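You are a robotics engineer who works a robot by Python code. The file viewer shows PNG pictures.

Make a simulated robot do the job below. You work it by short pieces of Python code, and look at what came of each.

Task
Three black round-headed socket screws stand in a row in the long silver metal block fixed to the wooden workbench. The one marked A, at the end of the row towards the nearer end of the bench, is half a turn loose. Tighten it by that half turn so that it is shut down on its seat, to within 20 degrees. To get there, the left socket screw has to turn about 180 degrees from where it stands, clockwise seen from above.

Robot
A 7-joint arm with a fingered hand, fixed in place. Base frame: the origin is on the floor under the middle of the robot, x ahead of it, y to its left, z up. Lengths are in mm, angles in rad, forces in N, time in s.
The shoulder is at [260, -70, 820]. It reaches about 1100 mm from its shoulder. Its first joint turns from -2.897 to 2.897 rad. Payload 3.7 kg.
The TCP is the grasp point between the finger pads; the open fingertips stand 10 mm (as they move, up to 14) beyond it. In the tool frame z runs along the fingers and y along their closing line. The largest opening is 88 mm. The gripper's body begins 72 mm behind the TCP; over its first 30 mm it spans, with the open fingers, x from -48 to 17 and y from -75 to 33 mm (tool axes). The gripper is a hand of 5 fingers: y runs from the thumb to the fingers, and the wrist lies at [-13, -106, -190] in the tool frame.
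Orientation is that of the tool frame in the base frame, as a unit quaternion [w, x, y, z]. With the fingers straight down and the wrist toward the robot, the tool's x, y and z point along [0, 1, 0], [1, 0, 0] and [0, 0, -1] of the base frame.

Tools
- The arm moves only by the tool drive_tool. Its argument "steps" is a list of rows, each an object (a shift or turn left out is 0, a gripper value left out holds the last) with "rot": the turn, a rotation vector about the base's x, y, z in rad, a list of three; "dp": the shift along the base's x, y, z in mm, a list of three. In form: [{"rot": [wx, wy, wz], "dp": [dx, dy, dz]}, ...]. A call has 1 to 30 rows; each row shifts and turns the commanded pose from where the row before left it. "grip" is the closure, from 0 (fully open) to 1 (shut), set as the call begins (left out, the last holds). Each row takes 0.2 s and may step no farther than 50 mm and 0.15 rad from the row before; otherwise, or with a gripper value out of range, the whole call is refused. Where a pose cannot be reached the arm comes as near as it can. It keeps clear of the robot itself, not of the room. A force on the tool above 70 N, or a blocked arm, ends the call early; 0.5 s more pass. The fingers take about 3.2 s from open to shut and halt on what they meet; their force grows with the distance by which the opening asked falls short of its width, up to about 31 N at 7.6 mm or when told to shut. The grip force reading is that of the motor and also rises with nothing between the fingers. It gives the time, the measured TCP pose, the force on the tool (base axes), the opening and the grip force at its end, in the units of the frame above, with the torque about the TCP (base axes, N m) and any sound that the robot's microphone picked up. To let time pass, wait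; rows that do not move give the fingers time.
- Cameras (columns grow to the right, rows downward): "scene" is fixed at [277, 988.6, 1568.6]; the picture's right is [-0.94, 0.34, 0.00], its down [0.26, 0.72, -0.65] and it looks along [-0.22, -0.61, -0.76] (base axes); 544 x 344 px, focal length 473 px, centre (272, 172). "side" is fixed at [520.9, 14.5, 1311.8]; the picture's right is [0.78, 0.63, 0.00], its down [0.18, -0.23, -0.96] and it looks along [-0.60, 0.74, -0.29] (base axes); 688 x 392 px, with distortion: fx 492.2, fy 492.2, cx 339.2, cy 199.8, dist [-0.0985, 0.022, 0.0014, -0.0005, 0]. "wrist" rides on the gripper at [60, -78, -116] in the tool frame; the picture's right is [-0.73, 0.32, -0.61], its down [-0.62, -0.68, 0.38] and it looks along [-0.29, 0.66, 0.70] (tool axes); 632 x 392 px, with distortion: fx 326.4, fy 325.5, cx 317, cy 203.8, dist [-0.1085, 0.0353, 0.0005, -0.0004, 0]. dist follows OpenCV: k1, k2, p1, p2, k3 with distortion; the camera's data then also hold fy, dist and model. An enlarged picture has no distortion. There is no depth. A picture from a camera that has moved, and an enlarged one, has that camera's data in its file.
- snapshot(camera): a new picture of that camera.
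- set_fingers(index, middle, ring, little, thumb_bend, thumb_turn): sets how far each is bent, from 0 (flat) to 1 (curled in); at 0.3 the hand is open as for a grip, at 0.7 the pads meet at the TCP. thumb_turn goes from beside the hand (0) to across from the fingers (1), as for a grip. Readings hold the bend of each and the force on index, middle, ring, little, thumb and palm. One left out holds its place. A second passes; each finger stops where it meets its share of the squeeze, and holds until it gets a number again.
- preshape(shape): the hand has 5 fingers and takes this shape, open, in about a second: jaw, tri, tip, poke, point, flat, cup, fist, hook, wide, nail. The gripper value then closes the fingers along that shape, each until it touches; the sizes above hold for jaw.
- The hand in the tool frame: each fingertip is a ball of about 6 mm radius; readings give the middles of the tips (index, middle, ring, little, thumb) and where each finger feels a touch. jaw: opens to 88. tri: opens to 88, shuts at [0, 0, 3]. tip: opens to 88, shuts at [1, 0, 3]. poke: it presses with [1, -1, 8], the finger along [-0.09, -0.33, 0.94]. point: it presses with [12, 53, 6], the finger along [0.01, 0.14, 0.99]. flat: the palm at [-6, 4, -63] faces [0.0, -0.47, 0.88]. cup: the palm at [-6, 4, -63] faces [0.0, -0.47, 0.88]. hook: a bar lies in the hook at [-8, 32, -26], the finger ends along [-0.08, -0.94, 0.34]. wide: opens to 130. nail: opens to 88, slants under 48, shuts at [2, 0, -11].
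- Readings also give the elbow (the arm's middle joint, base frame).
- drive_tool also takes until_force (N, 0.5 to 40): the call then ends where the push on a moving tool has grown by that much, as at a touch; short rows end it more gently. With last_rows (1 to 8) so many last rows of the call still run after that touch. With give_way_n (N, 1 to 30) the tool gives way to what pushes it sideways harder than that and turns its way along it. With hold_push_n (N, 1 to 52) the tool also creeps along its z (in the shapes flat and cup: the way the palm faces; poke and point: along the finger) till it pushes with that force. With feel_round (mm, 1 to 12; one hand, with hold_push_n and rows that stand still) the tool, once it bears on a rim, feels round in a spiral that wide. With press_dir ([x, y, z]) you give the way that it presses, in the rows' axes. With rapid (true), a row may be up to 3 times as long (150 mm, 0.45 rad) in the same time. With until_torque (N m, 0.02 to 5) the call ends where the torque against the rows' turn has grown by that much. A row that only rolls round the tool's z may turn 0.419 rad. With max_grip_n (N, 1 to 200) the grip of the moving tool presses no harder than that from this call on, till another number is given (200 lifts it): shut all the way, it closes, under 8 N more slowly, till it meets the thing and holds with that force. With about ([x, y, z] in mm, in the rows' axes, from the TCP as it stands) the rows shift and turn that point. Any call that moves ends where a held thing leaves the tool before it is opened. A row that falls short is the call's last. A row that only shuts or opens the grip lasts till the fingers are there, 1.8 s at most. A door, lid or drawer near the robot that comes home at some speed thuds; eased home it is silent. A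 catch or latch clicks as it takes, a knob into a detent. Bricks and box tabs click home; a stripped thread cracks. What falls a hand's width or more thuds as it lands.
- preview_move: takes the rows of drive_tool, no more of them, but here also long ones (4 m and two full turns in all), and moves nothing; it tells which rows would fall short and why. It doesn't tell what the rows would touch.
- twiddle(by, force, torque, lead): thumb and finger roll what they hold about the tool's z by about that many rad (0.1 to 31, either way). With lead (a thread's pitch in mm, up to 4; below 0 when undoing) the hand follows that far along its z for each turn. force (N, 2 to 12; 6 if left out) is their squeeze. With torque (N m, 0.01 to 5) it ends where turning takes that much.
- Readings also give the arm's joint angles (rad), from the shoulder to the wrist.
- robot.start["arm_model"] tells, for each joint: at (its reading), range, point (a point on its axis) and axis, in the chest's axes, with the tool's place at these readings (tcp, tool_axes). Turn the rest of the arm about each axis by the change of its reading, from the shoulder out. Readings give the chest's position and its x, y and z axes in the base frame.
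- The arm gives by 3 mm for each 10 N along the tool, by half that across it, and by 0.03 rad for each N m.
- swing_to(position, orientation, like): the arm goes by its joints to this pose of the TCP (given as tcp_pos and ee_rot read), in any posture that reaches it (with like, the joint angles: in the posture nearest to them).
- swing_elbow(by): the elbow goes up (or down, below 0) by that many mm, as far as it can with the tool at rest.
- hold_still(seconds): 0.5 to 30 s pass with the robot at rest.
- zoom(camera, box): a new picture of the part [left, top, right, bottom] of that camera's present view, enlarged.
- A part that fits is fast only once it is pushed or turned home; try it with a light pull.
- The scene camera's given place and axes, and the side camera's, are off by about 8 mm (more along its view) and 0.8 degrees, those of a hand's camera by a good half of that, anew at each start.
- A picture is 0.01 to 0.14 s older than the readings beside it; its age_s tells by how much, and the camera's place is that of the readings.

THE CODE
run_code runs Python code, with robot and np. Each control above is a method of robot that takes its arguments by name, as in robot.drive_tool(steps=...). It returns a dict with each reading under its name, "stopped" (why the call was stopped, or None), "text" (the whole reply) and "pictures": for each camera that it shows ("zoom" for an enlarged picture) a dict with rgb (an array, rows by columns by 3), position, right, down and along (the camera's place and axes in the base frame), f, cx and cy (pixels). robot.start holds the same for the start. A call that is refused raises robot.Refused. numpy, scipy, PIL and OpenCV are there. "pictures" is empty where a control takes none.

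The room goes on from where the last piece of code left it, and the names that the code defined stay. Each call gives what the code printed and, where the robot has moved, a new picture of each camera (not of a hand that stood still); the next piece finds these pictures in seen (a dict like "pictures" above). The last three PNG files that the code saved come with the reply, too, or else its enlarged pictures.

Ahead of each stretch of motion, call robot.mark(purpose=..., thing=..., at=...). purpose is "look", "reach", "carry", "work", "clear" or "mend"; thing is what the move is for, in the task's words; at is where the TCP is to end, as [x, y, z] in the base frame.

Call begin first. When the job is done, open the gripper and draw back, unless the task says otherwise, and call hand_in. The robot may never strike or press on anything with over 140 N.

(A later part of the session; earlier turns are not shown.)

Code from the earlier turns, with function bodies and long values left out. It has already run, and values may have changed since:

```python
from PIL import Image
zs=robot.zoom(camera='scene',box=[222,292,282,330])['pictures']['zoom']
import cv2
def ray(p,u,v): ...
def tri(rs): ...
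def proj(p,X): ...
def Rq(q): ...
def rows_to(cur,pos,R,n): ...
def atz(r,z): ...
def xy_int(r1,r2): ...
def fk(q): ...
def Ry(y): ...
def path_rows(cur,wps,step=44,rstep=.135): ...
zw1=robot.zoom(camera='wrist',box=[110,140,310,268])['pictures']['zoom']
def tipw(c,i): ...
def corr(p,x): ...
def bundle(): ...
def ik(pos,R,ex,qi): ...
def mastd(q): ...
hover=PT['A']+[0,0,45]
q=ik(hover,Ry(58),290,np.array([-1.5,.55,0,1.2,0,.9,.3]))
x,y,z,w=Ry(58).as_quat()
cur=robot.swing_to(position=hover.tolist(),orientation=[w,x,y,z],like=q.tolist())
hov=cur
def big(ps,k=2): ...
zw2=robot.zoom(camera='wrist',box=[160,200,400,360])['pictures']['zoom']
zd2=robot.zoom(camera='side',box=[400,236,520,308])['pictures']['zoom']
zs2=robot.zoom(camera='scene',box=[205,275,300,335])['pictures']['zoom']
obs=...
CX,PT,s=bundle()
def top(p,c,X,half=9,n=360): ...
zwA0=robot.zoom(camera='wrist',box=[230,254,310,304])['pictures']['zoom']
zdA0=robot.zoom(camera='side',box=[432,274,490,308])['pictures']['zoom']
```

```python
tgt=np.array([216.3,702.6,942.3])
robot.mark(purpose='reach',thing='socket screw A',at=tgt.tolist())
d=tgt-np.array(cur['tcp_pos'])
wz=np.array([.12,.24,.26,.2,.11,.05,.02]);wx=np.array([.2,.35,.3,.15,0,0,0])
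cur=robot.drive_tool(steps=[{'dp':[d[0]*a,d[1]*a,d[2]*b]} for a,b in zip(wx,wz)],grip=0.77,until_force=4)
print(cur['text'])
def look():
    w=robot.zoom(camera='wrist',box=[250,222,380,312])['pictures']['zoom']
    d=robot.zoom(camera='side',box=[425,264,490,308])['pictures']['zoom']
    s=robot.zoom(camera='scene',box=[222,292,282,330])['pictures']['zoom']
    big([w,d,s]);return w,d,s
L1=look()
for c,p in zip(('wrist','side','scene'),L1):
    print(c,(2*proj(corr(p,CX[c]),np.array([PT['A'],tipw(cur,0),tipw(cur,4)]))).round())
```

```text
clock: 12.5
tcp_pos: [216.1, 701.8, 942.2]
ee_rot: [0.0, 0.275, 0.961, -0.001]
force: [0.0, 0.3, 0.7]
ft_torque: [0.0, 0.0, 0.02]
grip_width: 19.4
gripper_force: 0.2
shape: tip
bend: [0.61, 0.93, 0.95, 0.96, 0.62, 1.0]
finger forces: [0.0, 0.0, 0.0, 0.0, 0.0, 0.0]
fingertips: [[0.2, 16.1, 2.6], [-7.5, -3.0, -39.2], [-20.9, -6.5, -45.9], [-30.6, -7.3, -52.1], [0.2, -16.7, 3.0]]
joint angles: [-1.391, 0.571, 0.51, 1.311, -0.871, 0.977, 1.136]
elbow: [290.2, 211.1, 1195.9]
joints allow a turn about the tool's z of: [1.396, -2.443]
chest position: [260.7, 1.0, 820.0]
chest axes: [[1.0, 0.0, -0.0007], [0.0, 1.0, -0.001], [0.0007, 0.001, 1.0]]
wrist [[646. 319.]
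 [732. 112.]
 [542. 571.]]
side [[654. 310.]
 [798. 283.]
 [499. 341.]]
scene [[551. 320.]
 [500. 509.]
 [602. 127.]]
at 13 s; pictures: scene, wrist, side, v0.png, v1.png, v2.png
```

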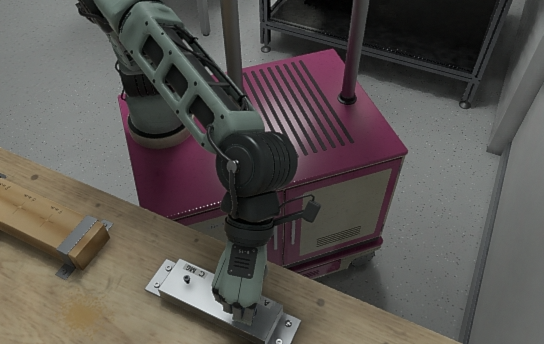

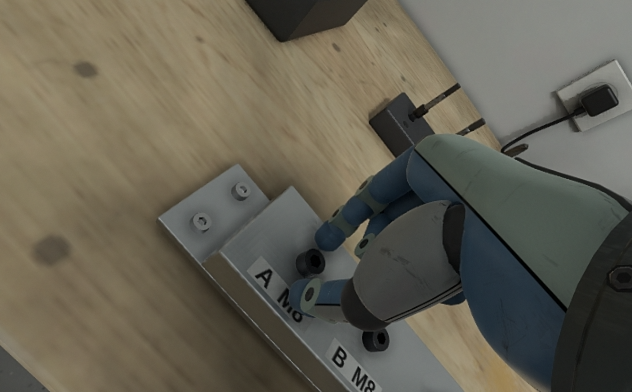

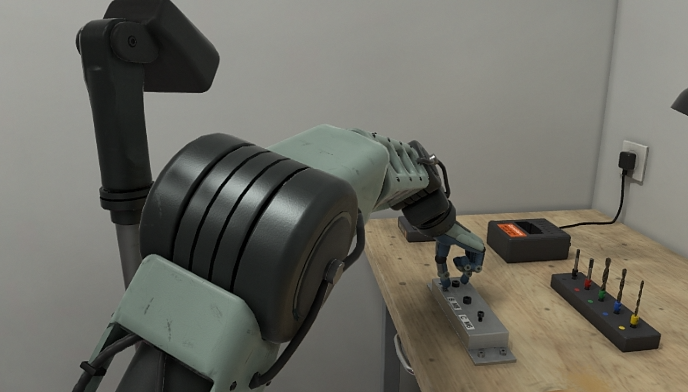

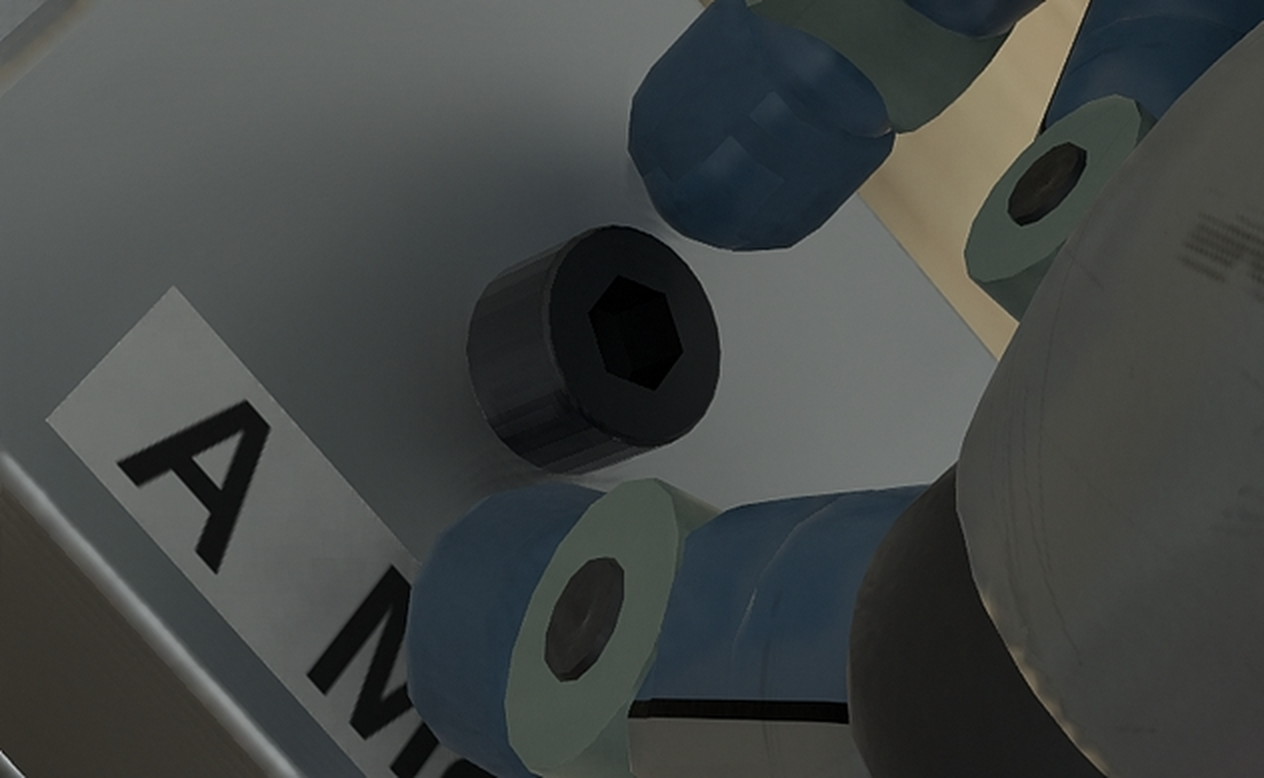

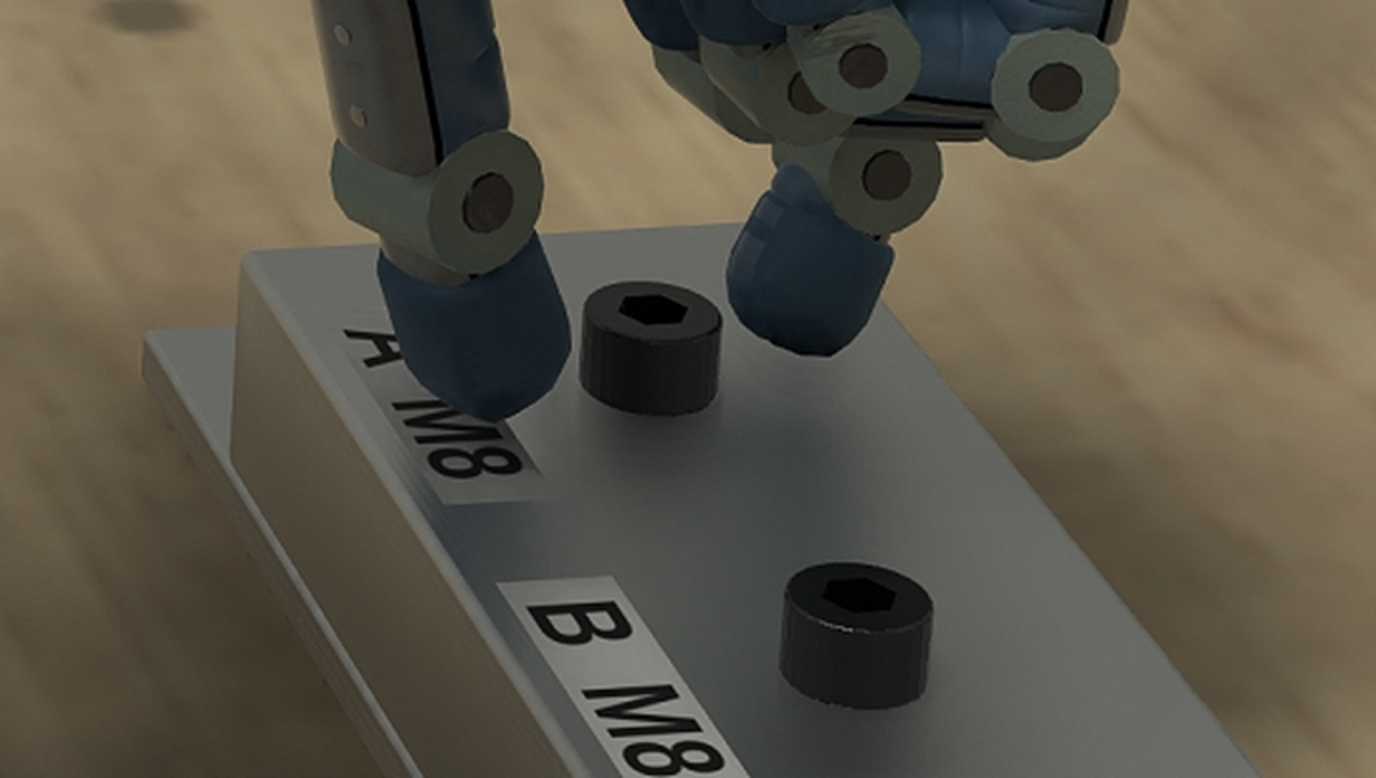

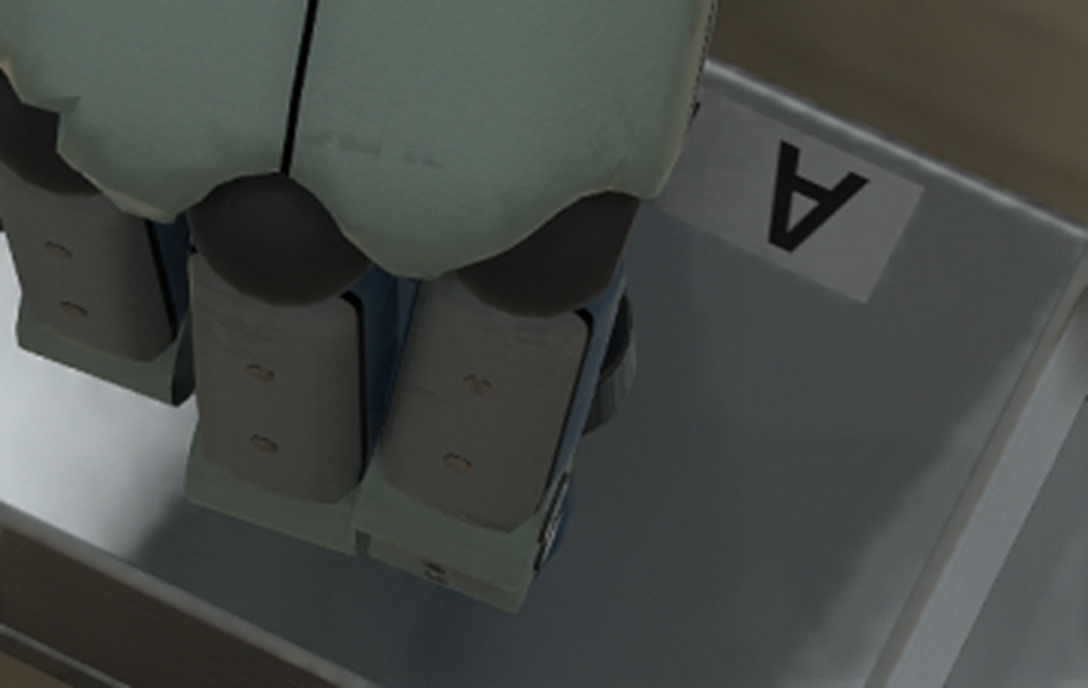

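```python
obs.append(('wrist',L1[0],'A',(636/2,332/2),.3))
obs+=[('side',L1[1],tipw(cur,4),(490/2,340/2),.6),('side',L1[1],tipw(cur,0),(800/2,283/2),.6)]
CX,PT,s=bundle();print(PT['A'],PT['c3'])
robot.mark(purpose='reach',thing='socket screw A',at=[216.1,702,940])
cur=robot.drive_tool(steps=[{'dp':[0,0,-.4]}]*11,until_force=2)
print(cur['text'])
L2=look()
```

```text
cost 26.542514774100688 sdA [0.32 0.4  0.43]
[216.08198929 701.98448523 939.27087825] [171.10036871 705.76608765 930.52938582]
clock: 14.4
tcp_pos: [218.0, 701.5, 940.0]
ee_rot: [0.0, 0.275, 0.961, -0.001]
force: [0.8, -0.1, 0.7]
ft_torque: [0.02, 0.0, -0.03]
grip_width: 19.5
gripper_force: 0.1
shape: tip
bend: [0.61, 0.93, 0.95, 0.96, 0.62, 1.0]
finger forces: [0.5, 0.0, 0.0, 0.0, 0.5, 0.0]
fingertips: [[0.2, 16.1, 2.6], [-7.5, -3.0, -39.2], [-20.9, -6.5, -45.9], [-30.6, -7.3, -52.1], [0.2, -16.7, 3.0]]
touch: [[3.7, 17.1, 9.6], -, -, -, [3.3, -19.9, 10.0]]
joint angles: [-1.389, 0.571, 0.508, 1.314, -0.873, 0.972, 1.138]
elbow: [289.9, 210.3, 1192.4]
joints allow a turn about the tool's z of: [1.396, -2.443]
chest position: [260.6, 1.0, 820.0]
chest axes: [[1.0, 0.0, -0.0007], [0.0, 1.0, -0.001], [0.0007, 0.001, 1.0]]
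stopped in row 7: the force on the tool changed by as much as was asked; the commanded pose now lies on the row's line, as far along as the tool got
at 14 s; pictures: scene, wrist, side, v0.png, v1.png, v2.png
```

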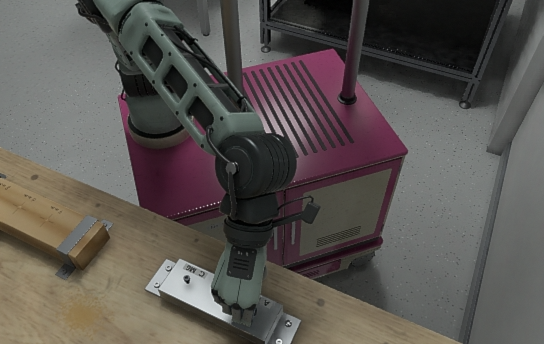

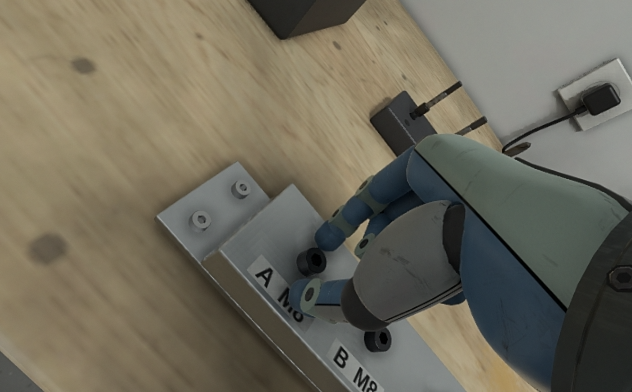

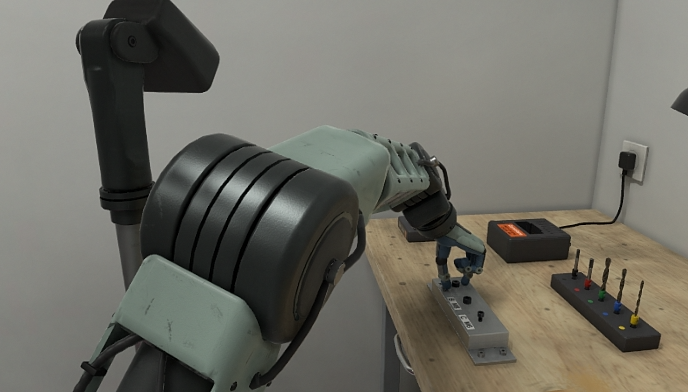

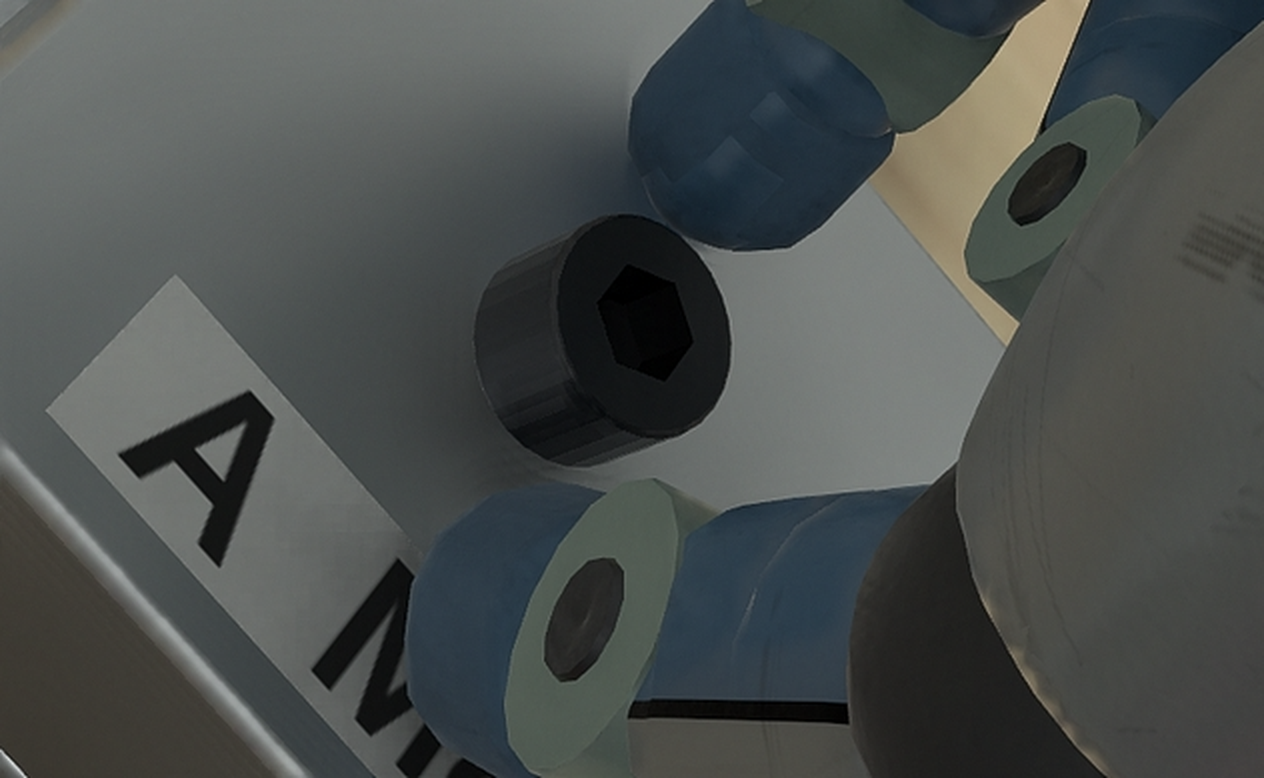

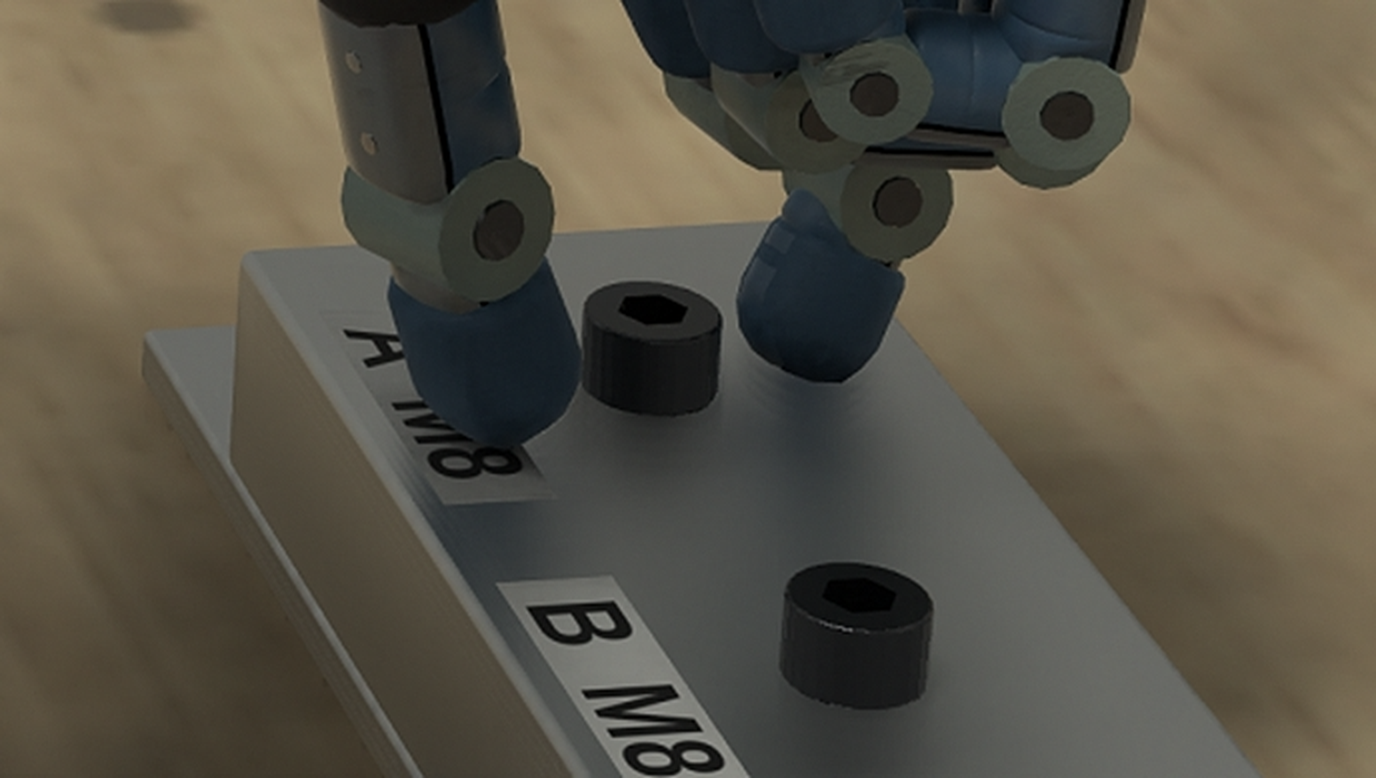

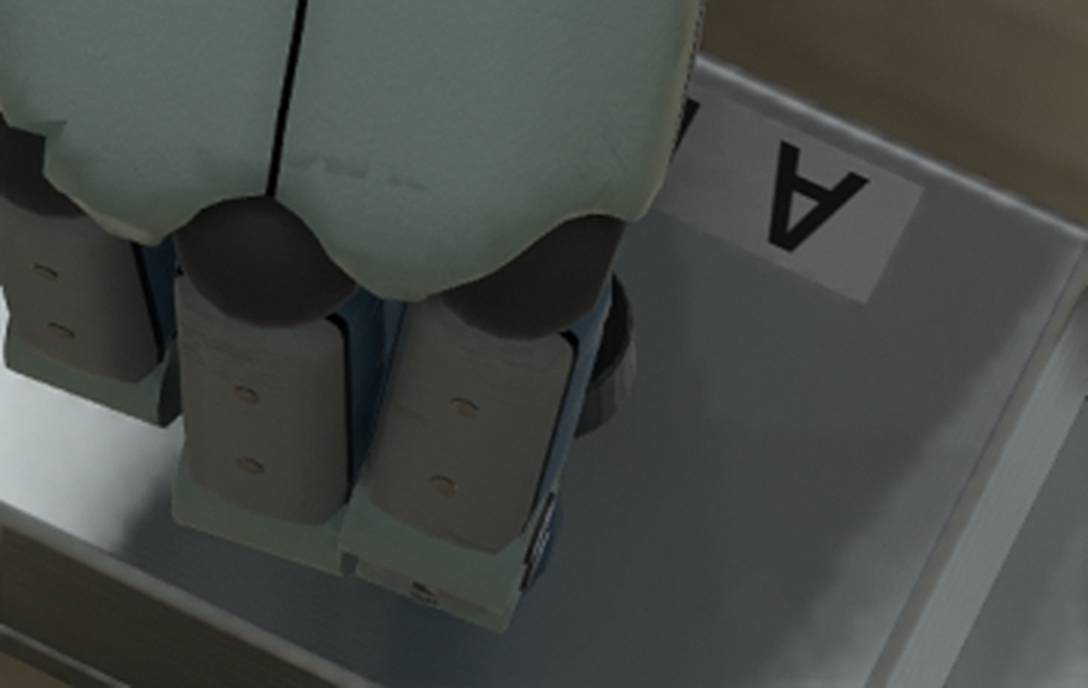

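```python
robot.mark(purpose='reach',thing='socket screw A',at=[216.3,702,940.5])
cur=robot.drive_tool(steps=[{'dp':[-.6,.2,.35]},{'dp':[-.6,.2,.15]}])
print(cur['text'])
print('A in tool',Rq(cur['ee_rot']).inv().apply(PT['A']-cur['tcp_pos']))
L3=look()
```

```text
clock: 15.3
tcp_pos: [215.3, 703.3, 940.1]
ee_rot: [0.0, 0.275, 0.961, -0.001]
force: [0.7, -0.8, 0.4]
ft_torque: [0.02, 0.01, 0.03]
grip_width: 23.3
gripper_force: 0.1
shape: tip
bend: [0.6, 0.93, 0.95, 0.96, 0.58, 1.0]
finger forces: [0.5, 0.0, 0.0, 0.1, 0.0, 0.1]
fingertips: [[0.2, 16.1, 2.6], [-7.5, -3.0, -39.2], [-20.9, -6.5, -45.9], [-30.6, -7.3, -52.1], [0.7, -16.6, 1.6]]
touch: [[2.9, 18.1, 9.4], -, -, -, -]
joint angles: [-1.393, 0.572, 0.508, 1.311, -0.874, 0.976, 1.14]
elbow: [292.1, 213.3, 1192.1]
joints allow a turn about the tool's z of: [1.396, -2.443]
chest position: [260.7, 1.0, 820.0]
chest axes: [[1.0, 0.0, -0.0007], [0.0, 1.0, -0.001], [0.0007, 0.001, 1.0]]
A in tool [-1.35906497 -0.70110243  0.8312202 ]
at 15 s; pictures: scene, wrist, side, v0.png, v1.png, v2.png
```

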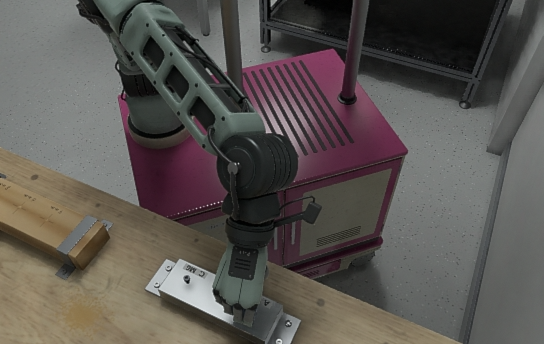

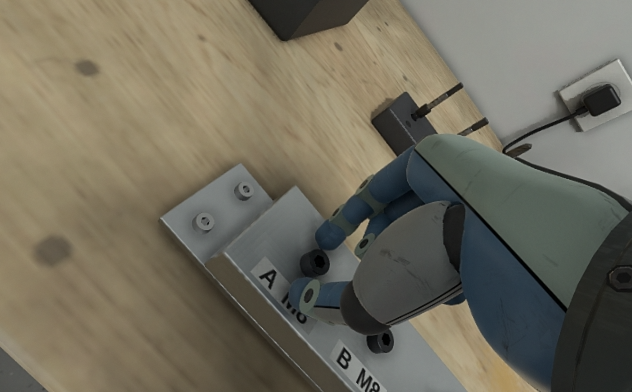

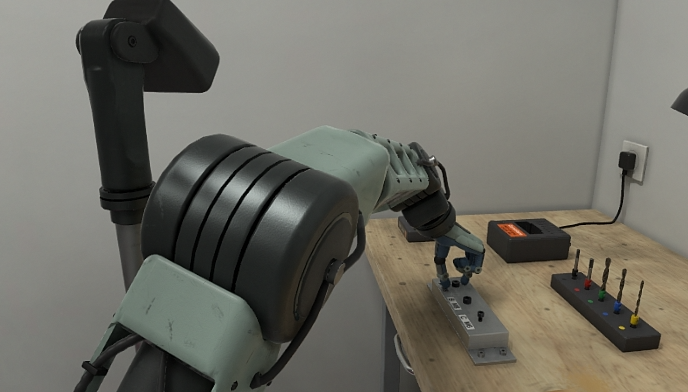

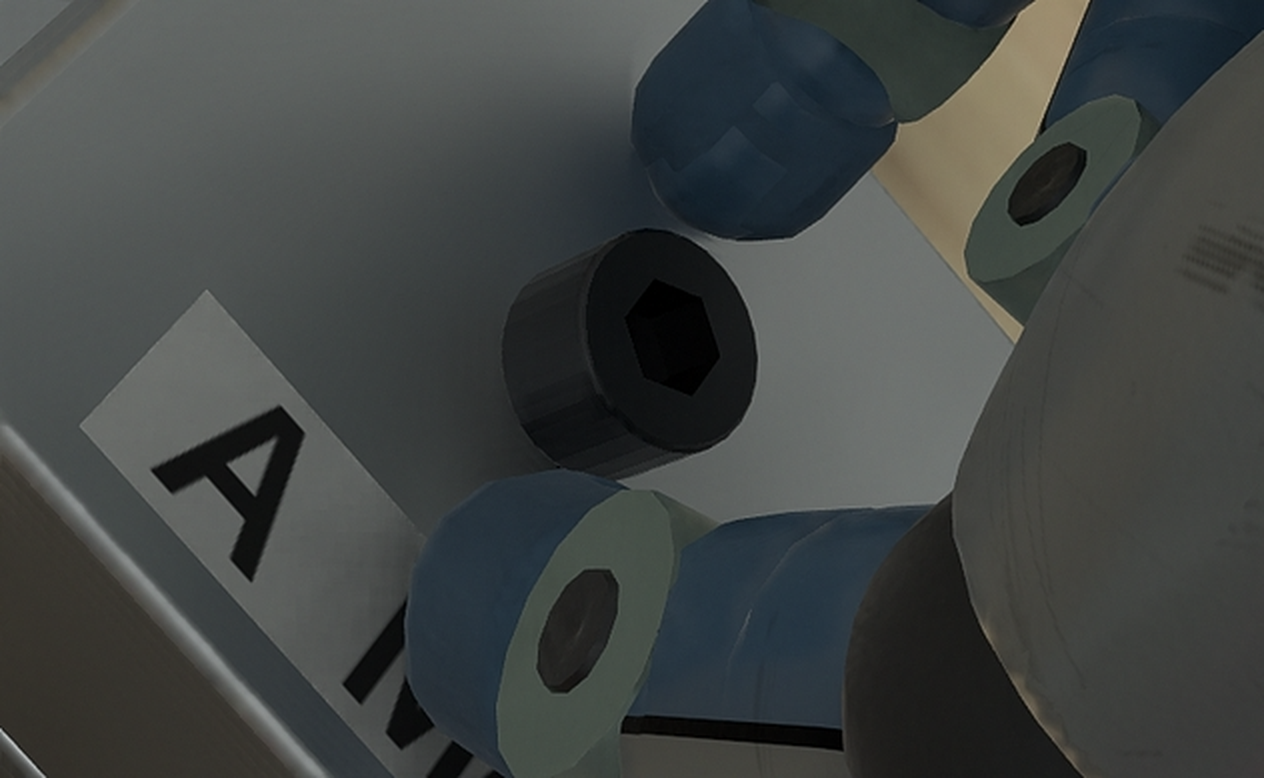

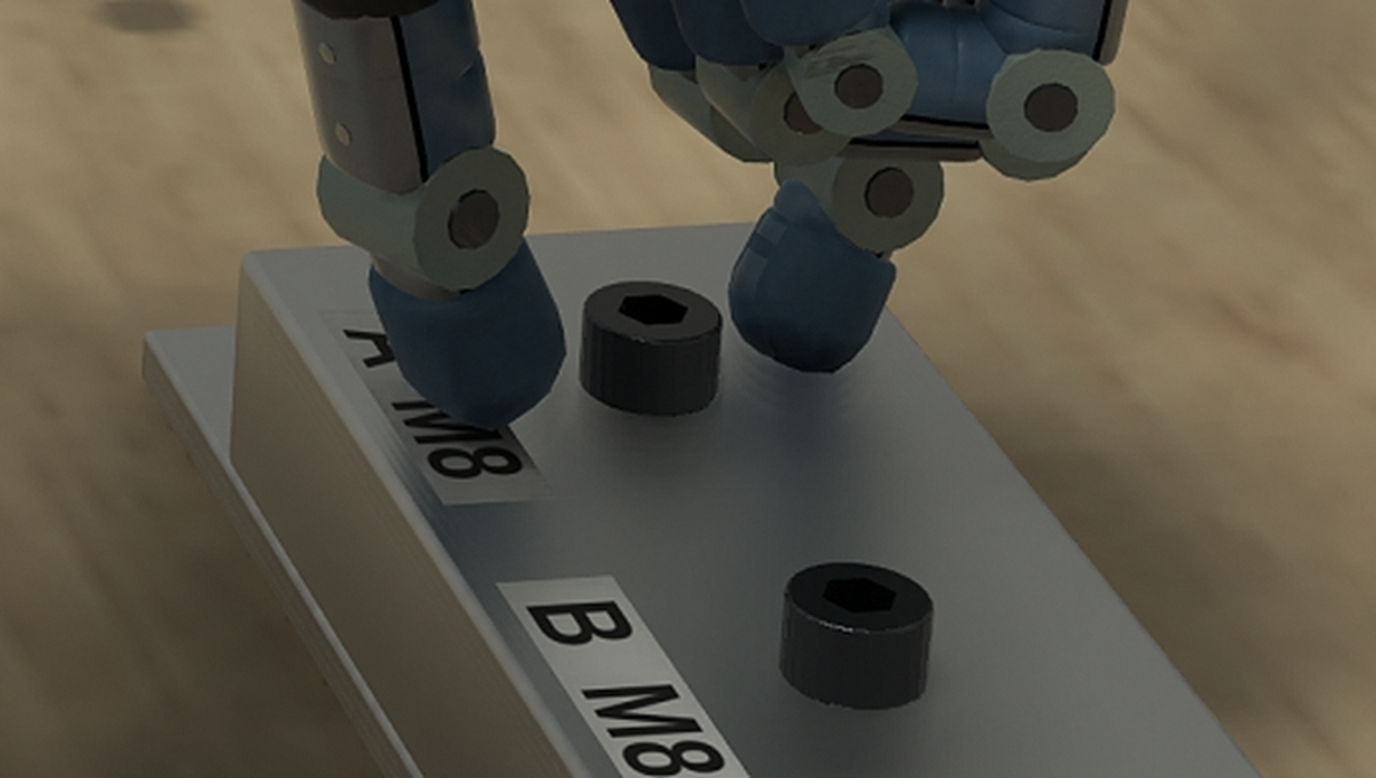

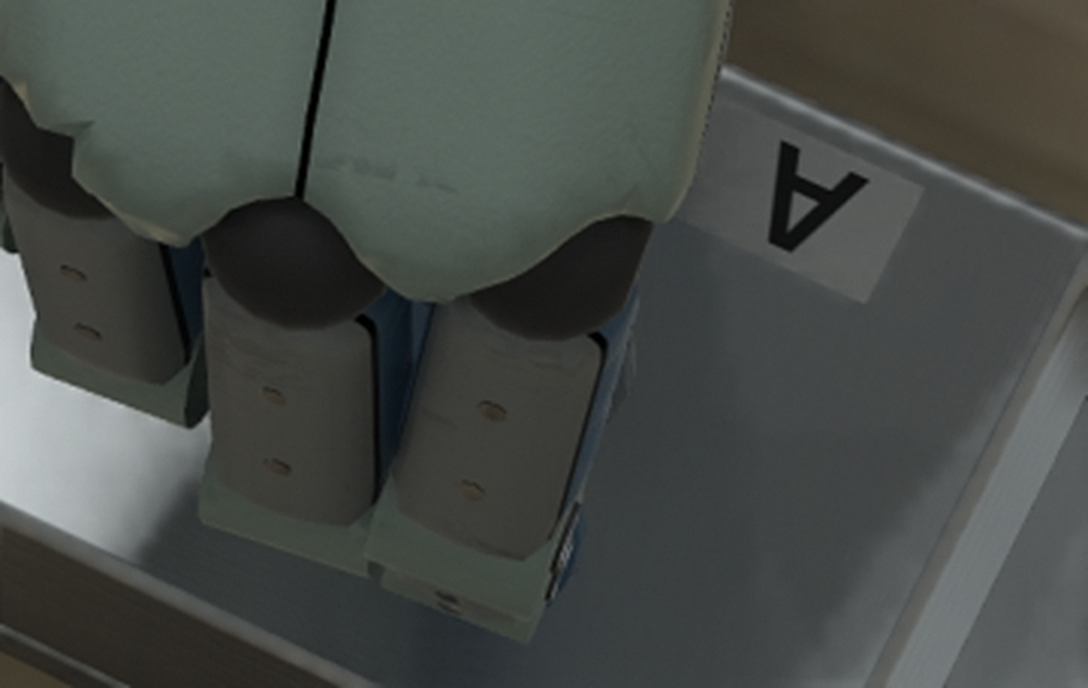

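```python
cur=robot.drive_tool(steps=[{'dp':[.5,-.3,.45]},{'dp':[.55,-.4,.2]}])
a=Rq(cur['ee_rot']).inv().apply(PT['A']-cur['tcp_pos']);print(cur['tcp_pos'],'A in tool',a)
def hexang(p,c='wrist',show=None):
    im=top(p,c,PT['A'],half=9,n=540);g=cv2.GaussianBlur(im.mean(2).astype('float32'),(0,0),2)
    from scipy.ndimage import map_coordinates
    from scipy.optimize import minimize
    def sc(x):
        cx,cy,th=x;t=np.linspace(-1.4,1.4,12);v=0
        for k in range(6):
            an=np.radians(th+30+60*k);n=np.array([np.cos(an),np.sin(an)]);m=np.array([-n[1],n[0]])
            for r,sg in((2.8,-1),(3.2,1),(2.9,-1),(3.1,1)):
                P=np.array([cx,cy])+r*n+t[:,None]*m
                v+=sg*map_coordinates(g,[(9-P[:,1])*539/18,(9+P[:,0])*539/18],order=1).mean()
        return -v
    G=[(x,y,t) for x in np.arange(-2,2.1,.4) for y in np.arange(-2,2.1,.4) for t in range(0,60,10)]
    b=min(G,key=sc);r=minimize(sc,b,method='Nelder-Mead',options={'initial_simplex':np.array(b)+np.r_[np.zeros((1,3)),np.diag([.2,.2,4])]})
    return r.x[:2].round(2),round(r.x[2]%60,1),im
print('start',hexang(zwA0)[:2],hexang(L3[0])[:2])
if abs(a[0])<1.1:
    robot.mark(purpose='work',thing='socket screw A',at=[216.1,702.2,940.5])
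    cur=robot.twiddle(by=0.7,force=6,lead=1.25);print(cur['text'])
    L4=look();print(hexang(L4[0])[:2])
```

```text
[215.4, 702.2, 940.9] A in tool [-0.69186115  0.18101712  1.62915764]
start (array([0.37, 0.41]), np.float64(45.0)) (array([ 0.58, -1.36]), np.float64(45.3))
clock: 31.5
tcp_pos: [218.3, 701.1, 944.8]
ee_rot: [0.0, 0.275, 0.961, -0.001]
force: [0.6, 0.0, -0.4]
mean force: [0.31, 0.16, 0.26]
ft_torque: [0.0, -0.02, -0.02]
grip_width: 17.1
gripper_force: 0.1
shape: tip
bend: [0.63, 0.95, 0.97, 0.98, 0.65, 1.0]
finger forces: [0.0, 0.1, 0.1, 0.1, 0.1, 0.0]
fingertips: [[3.5, 14.5, 2.4], [-7.6, -1.5, -41.8], [-20.8, -6.1, -49.3], [-30.7, -5.7, -53.9], [-3.4, -13.5, 2.7]]
joint angles: [-1.389, 0.569, 0.51, 1.307, -0.867, 0.979, 1.131]
elbow: [291.7, 209.9, 1194.1]
chest position: [260.7, 1.0, 820.0]
chest axes: [[1.0, 0.0, -0.0007], [0.0, 1.0, -0.001], [0.0007, 0.001, 1.0]]
fingers rolled: 0.559
strokes: 6
stopped: it turns too hard, or the strokes slip, at about 0.06 N m
(array([-0.19,  1.71]), np.float64(26.2))
at 31 s; pictures: scene, wrist, side, v0.png, v1.png, v2.png
```

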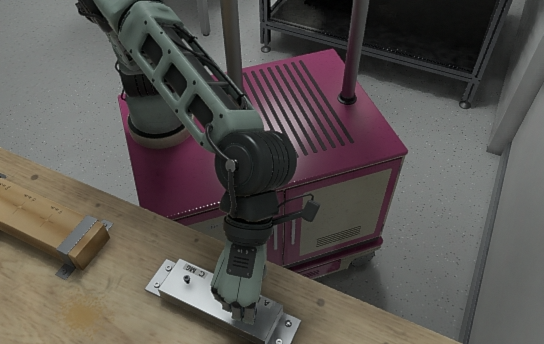

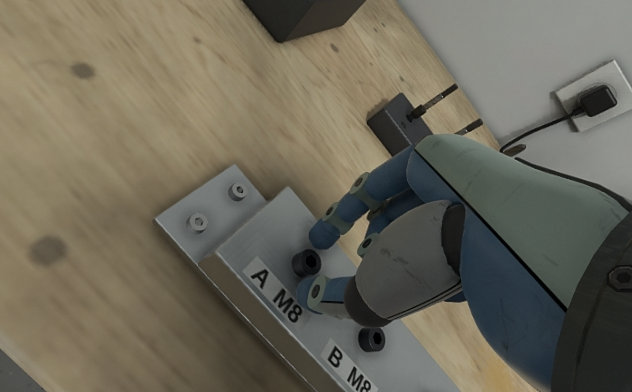

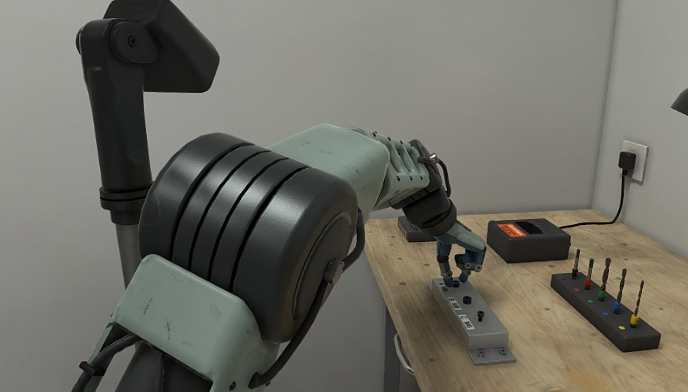

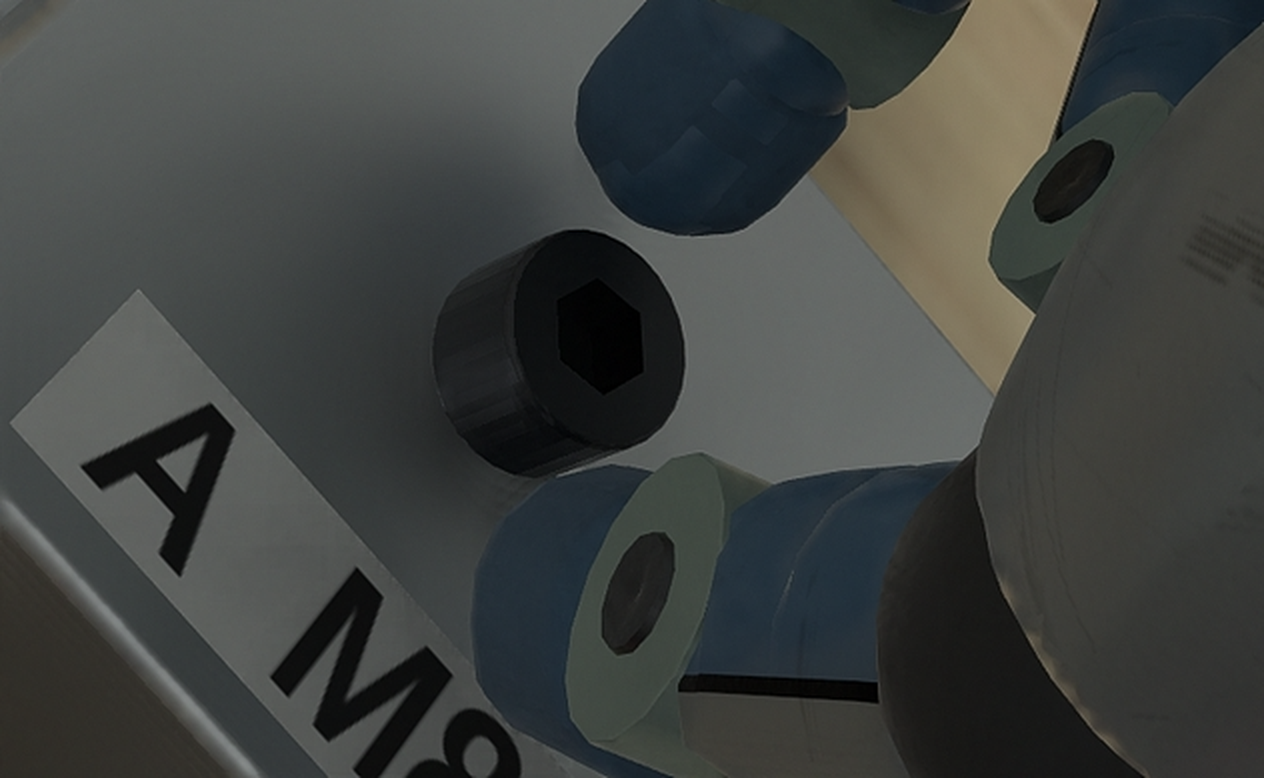

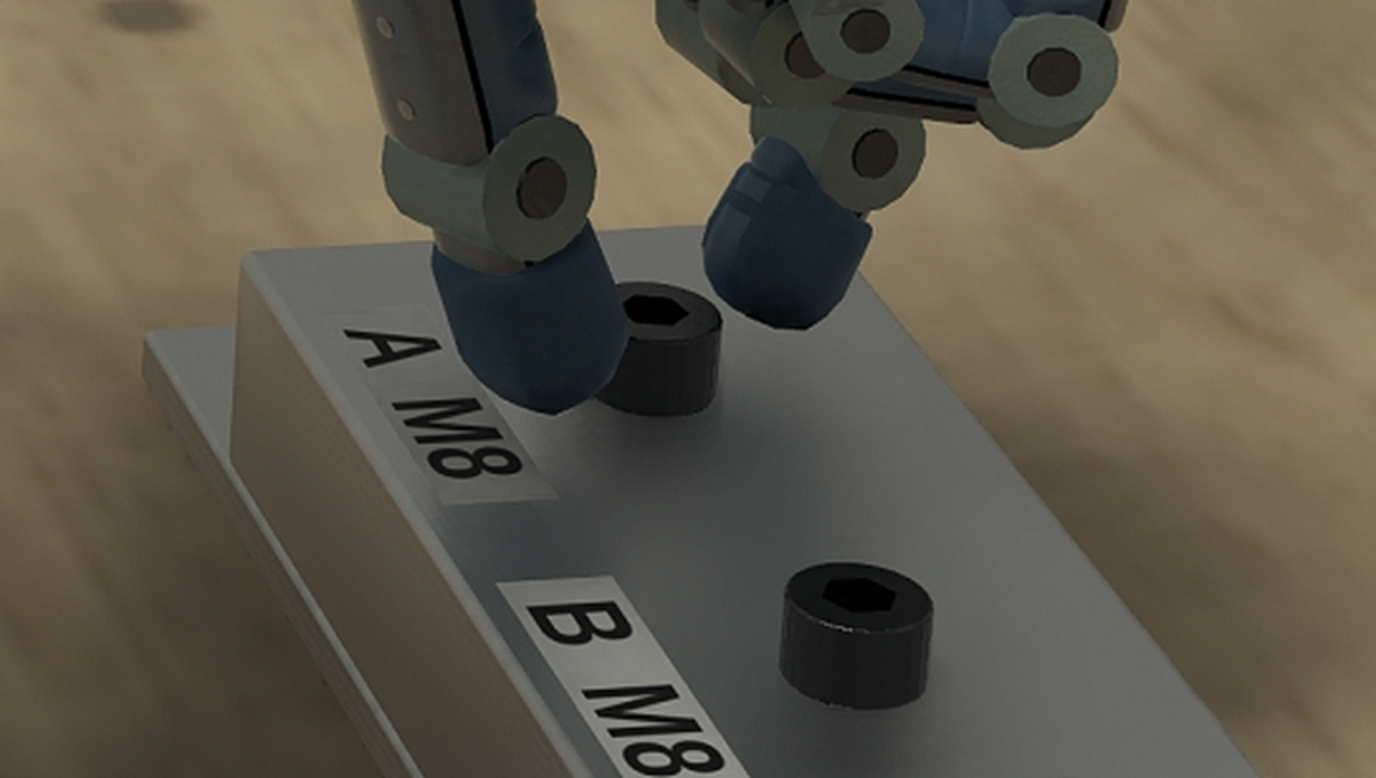

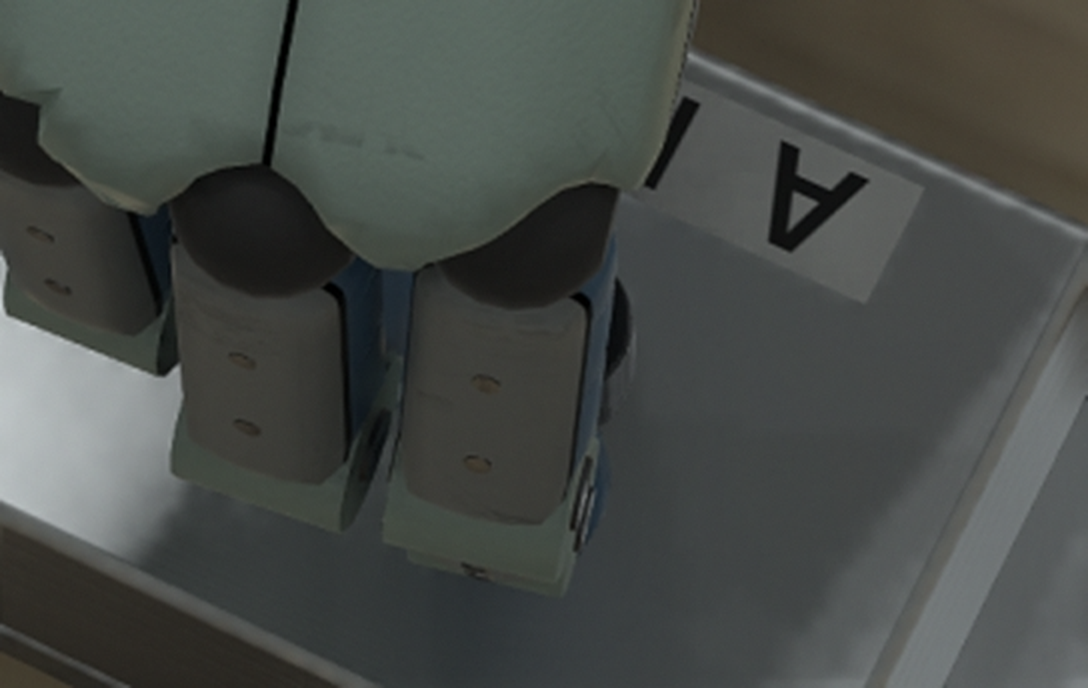

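```python
Rt=Ry(58)
reads=[[216.1,701.8,942.2],[218.0,701.5,940.0],[215.3,703.3,940.1],[218.3,701.1,944.8]]
for L,t in zip((L1,L2,L3,L4),reads):
    p=L[0];print(p['position'],Rt.inv().apply(p['position']-t).round(2),Rt.inv().apply(p['along']).round(4),hexang(p)[:2],p['cx'],p['cy'],p['f'])
# hand shift seen by the scene camera
def shift(a,b,box):
    g=lambda p:cv2.resize(p['rgb'].mean(2).astype('float32'),None,fx=2,fy=2)
    T=g(a)[box[1]:box[3],box[0]:box[2]];m=cv2.matchTemplate(g(b),T,cv2.TM_CCOEFF_NORMED);_,v,_,l=cv2.minMaxLoc(m);return l[0]-box[0],l[1]-box[1],round(v,2)
for L in (L2,L3,L4): print(shift(L1[2],L[2],(120,60,560,250)))
for a in (-.7,-.9,-1.05,-1.2,1.2,1.6,2.0):
    print(a,robot.preview_move(steps=[{'dp':[-2,1,-4.5]}]+[{'rot':[0,0,a/12]}]*12)['text'].split('\n')[0])
```

```text
[ 123.2  667.1 1058.5] [  60.4   -78.66 -116.3 ] [-0.2921  0.6557  0.6962] (array([-0.51, -0.46]), np.float64(44.8)) 324.4 -77.5 1382.3
[ 124.9  665.8 1057. ] [  60.04  -79.61 -117.  ] [-0.2919  0.6551  0.697 ] (array([ 0.6 , -1.72]), np.float64(45.0)) 324.4 -77.5 1382.3
[ 122.7  666.7 1057.3] [  59.13  -80.11 -117.2 ] [-0.2916  0.6555  0.6966] (array([ 0.58, -1.36]), np.float64(45.3)) 324.4 -77.5 1382.3
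[ 123.9  668.7 1061.8] [  62.89  -77.5  -117.  ] [-0.291   0.655   0.6973] (array([-0.19,  1.71]), np.float64(26.2)) 324.4 -77.5 1382.3
(-14, 23, 1.0)
(14, 24, 1.0)
(-18, -8, 1.0)
-0.7 every row is in reach
-0.9 every row is in reach
-1.05 every row is in reach
-1.2 every row is in reach
1.2 every row is in reach
1.6 every row is in reach
2.0 every row is in reach
at 31 s; pictures: scene, wrist, side
```

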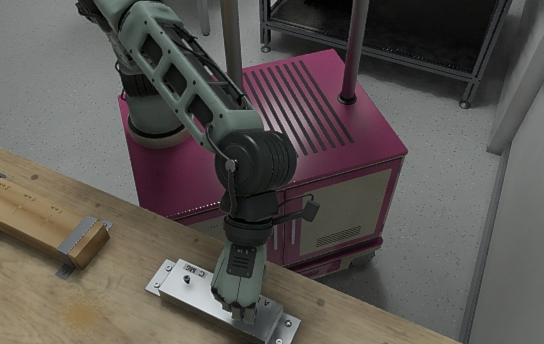

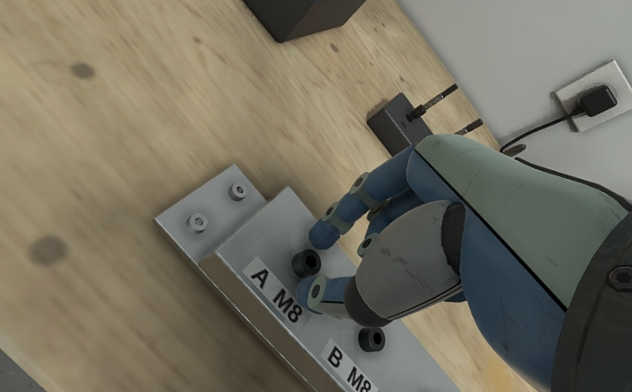

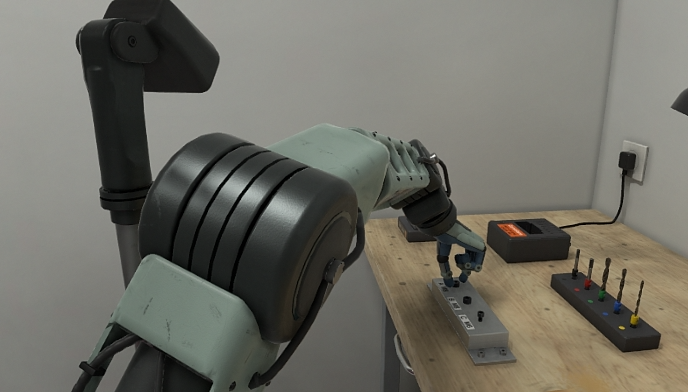

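```python
robot.mark(purpose='mend',thing='socket screw A',at=[216.2,702,940.3])
cur=robot.drive_tool(steps=[{'dp':[-.7,.1,-1.7]},{'dp':[-.6,.1,-1.7]},{'dp':[0,0,-.7]},{'dp':[0,0,-.3]}])
print(cur['text'])
robot.mark(purpose='work',thing='socket screw A',at=[216.2,702,940.3])
cur=robot.drive_tool(steps=[{}]*5,grip=1,max_grip_n=16)
print(cur['text'])
L5=look();print(hexang(L5[0])[:2])
```

```text
clock: 32.6
tcp_pos: [214.3, 701.8, 941.1]
ee_rot: [0.0, 0.275, 0.961, -0.001]
force: [0.2, 0.0, 0.9]
ft_torque: [0.0, -0.01, 0.01]
grip_width: 17.7
gripper_force: 0.2
shape: tip
bend: [0.62, 0.93, 0.95, 0.96, 0.62, 1.0]
finger forces: [0.0, 0.0, 0.0, 0.1, 0.1, 0.0]
fingertips: [[0.1, 14.0, 3.2], [-7.1, -3.2, -39.8], [-20.5, -5.9, -46.8], [-30.5, -7.0, -52.4], [-0.1, -15.5, 2.7]]
joint angles: [-1.393, 0.571, 0.506, 1.314, -0.873, 0.974, 1.14]
elbow: [290.5, 210.6, 1193.3]
joints allow a turn about the tool's z of: [1.396, -2.443]
chest position: [260.7, 1.0, 820.0]
chest axes: [[1.0, 0.0, -0.0007], [0.0, 1.0, -0.001], [0.0007, 0.001, 1.0]]
clock: 34.4
tcp_pos: [220.1, 700.5, 943.4]
ee_rot: [0.002, 0.279, 0.96, 0.0]
force: [9.9, -2.2, 7.4]
mean force: [3.95, -0.86, 2.51]
ft_torque: [0.02, -0.11, -0.05]
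grip_width: 8.3
gripper_force: 16.3
shape: tip
bend: [0.71, 0.99, 1.0, 1.0, 0.68, 1.0]
finger forces: [23.7, 0.0, 0.0, 0.0, 9.2, 0.1]
fingertips: [[1.3, 5.8, 2.2], [-7.9, -3.2, -46.8], [-21.0, -6.1, -53.3], [-29.9, -6.4, -58.6], [-1.8, -2.0, -0.9]]
touch: [[1.6, 4.6, 5.2], -, -, -, [-0.2, -1.9, 5.1]]
joint angles: [-1.391, 0.567, 0.504, 1.311, -0.874, 0.979, 1.138]
elbow: [288.9, 213.4, 1193.8]
joints allow a turn about the tool's z of: [1.396, -2.443]
chest position: [260.7, 1.0, 818.9]
chest axes: [[1.0, 0.0, -0.0009], [0.0, 1.0, -0.0006], [0.0009, 0.0006, 1.0]]
(array([-1.95,  2.04]), np.float64(46.7))
at 35 s; pictures: scene, wrist, side, v0.png, v1.png, v2.png
```

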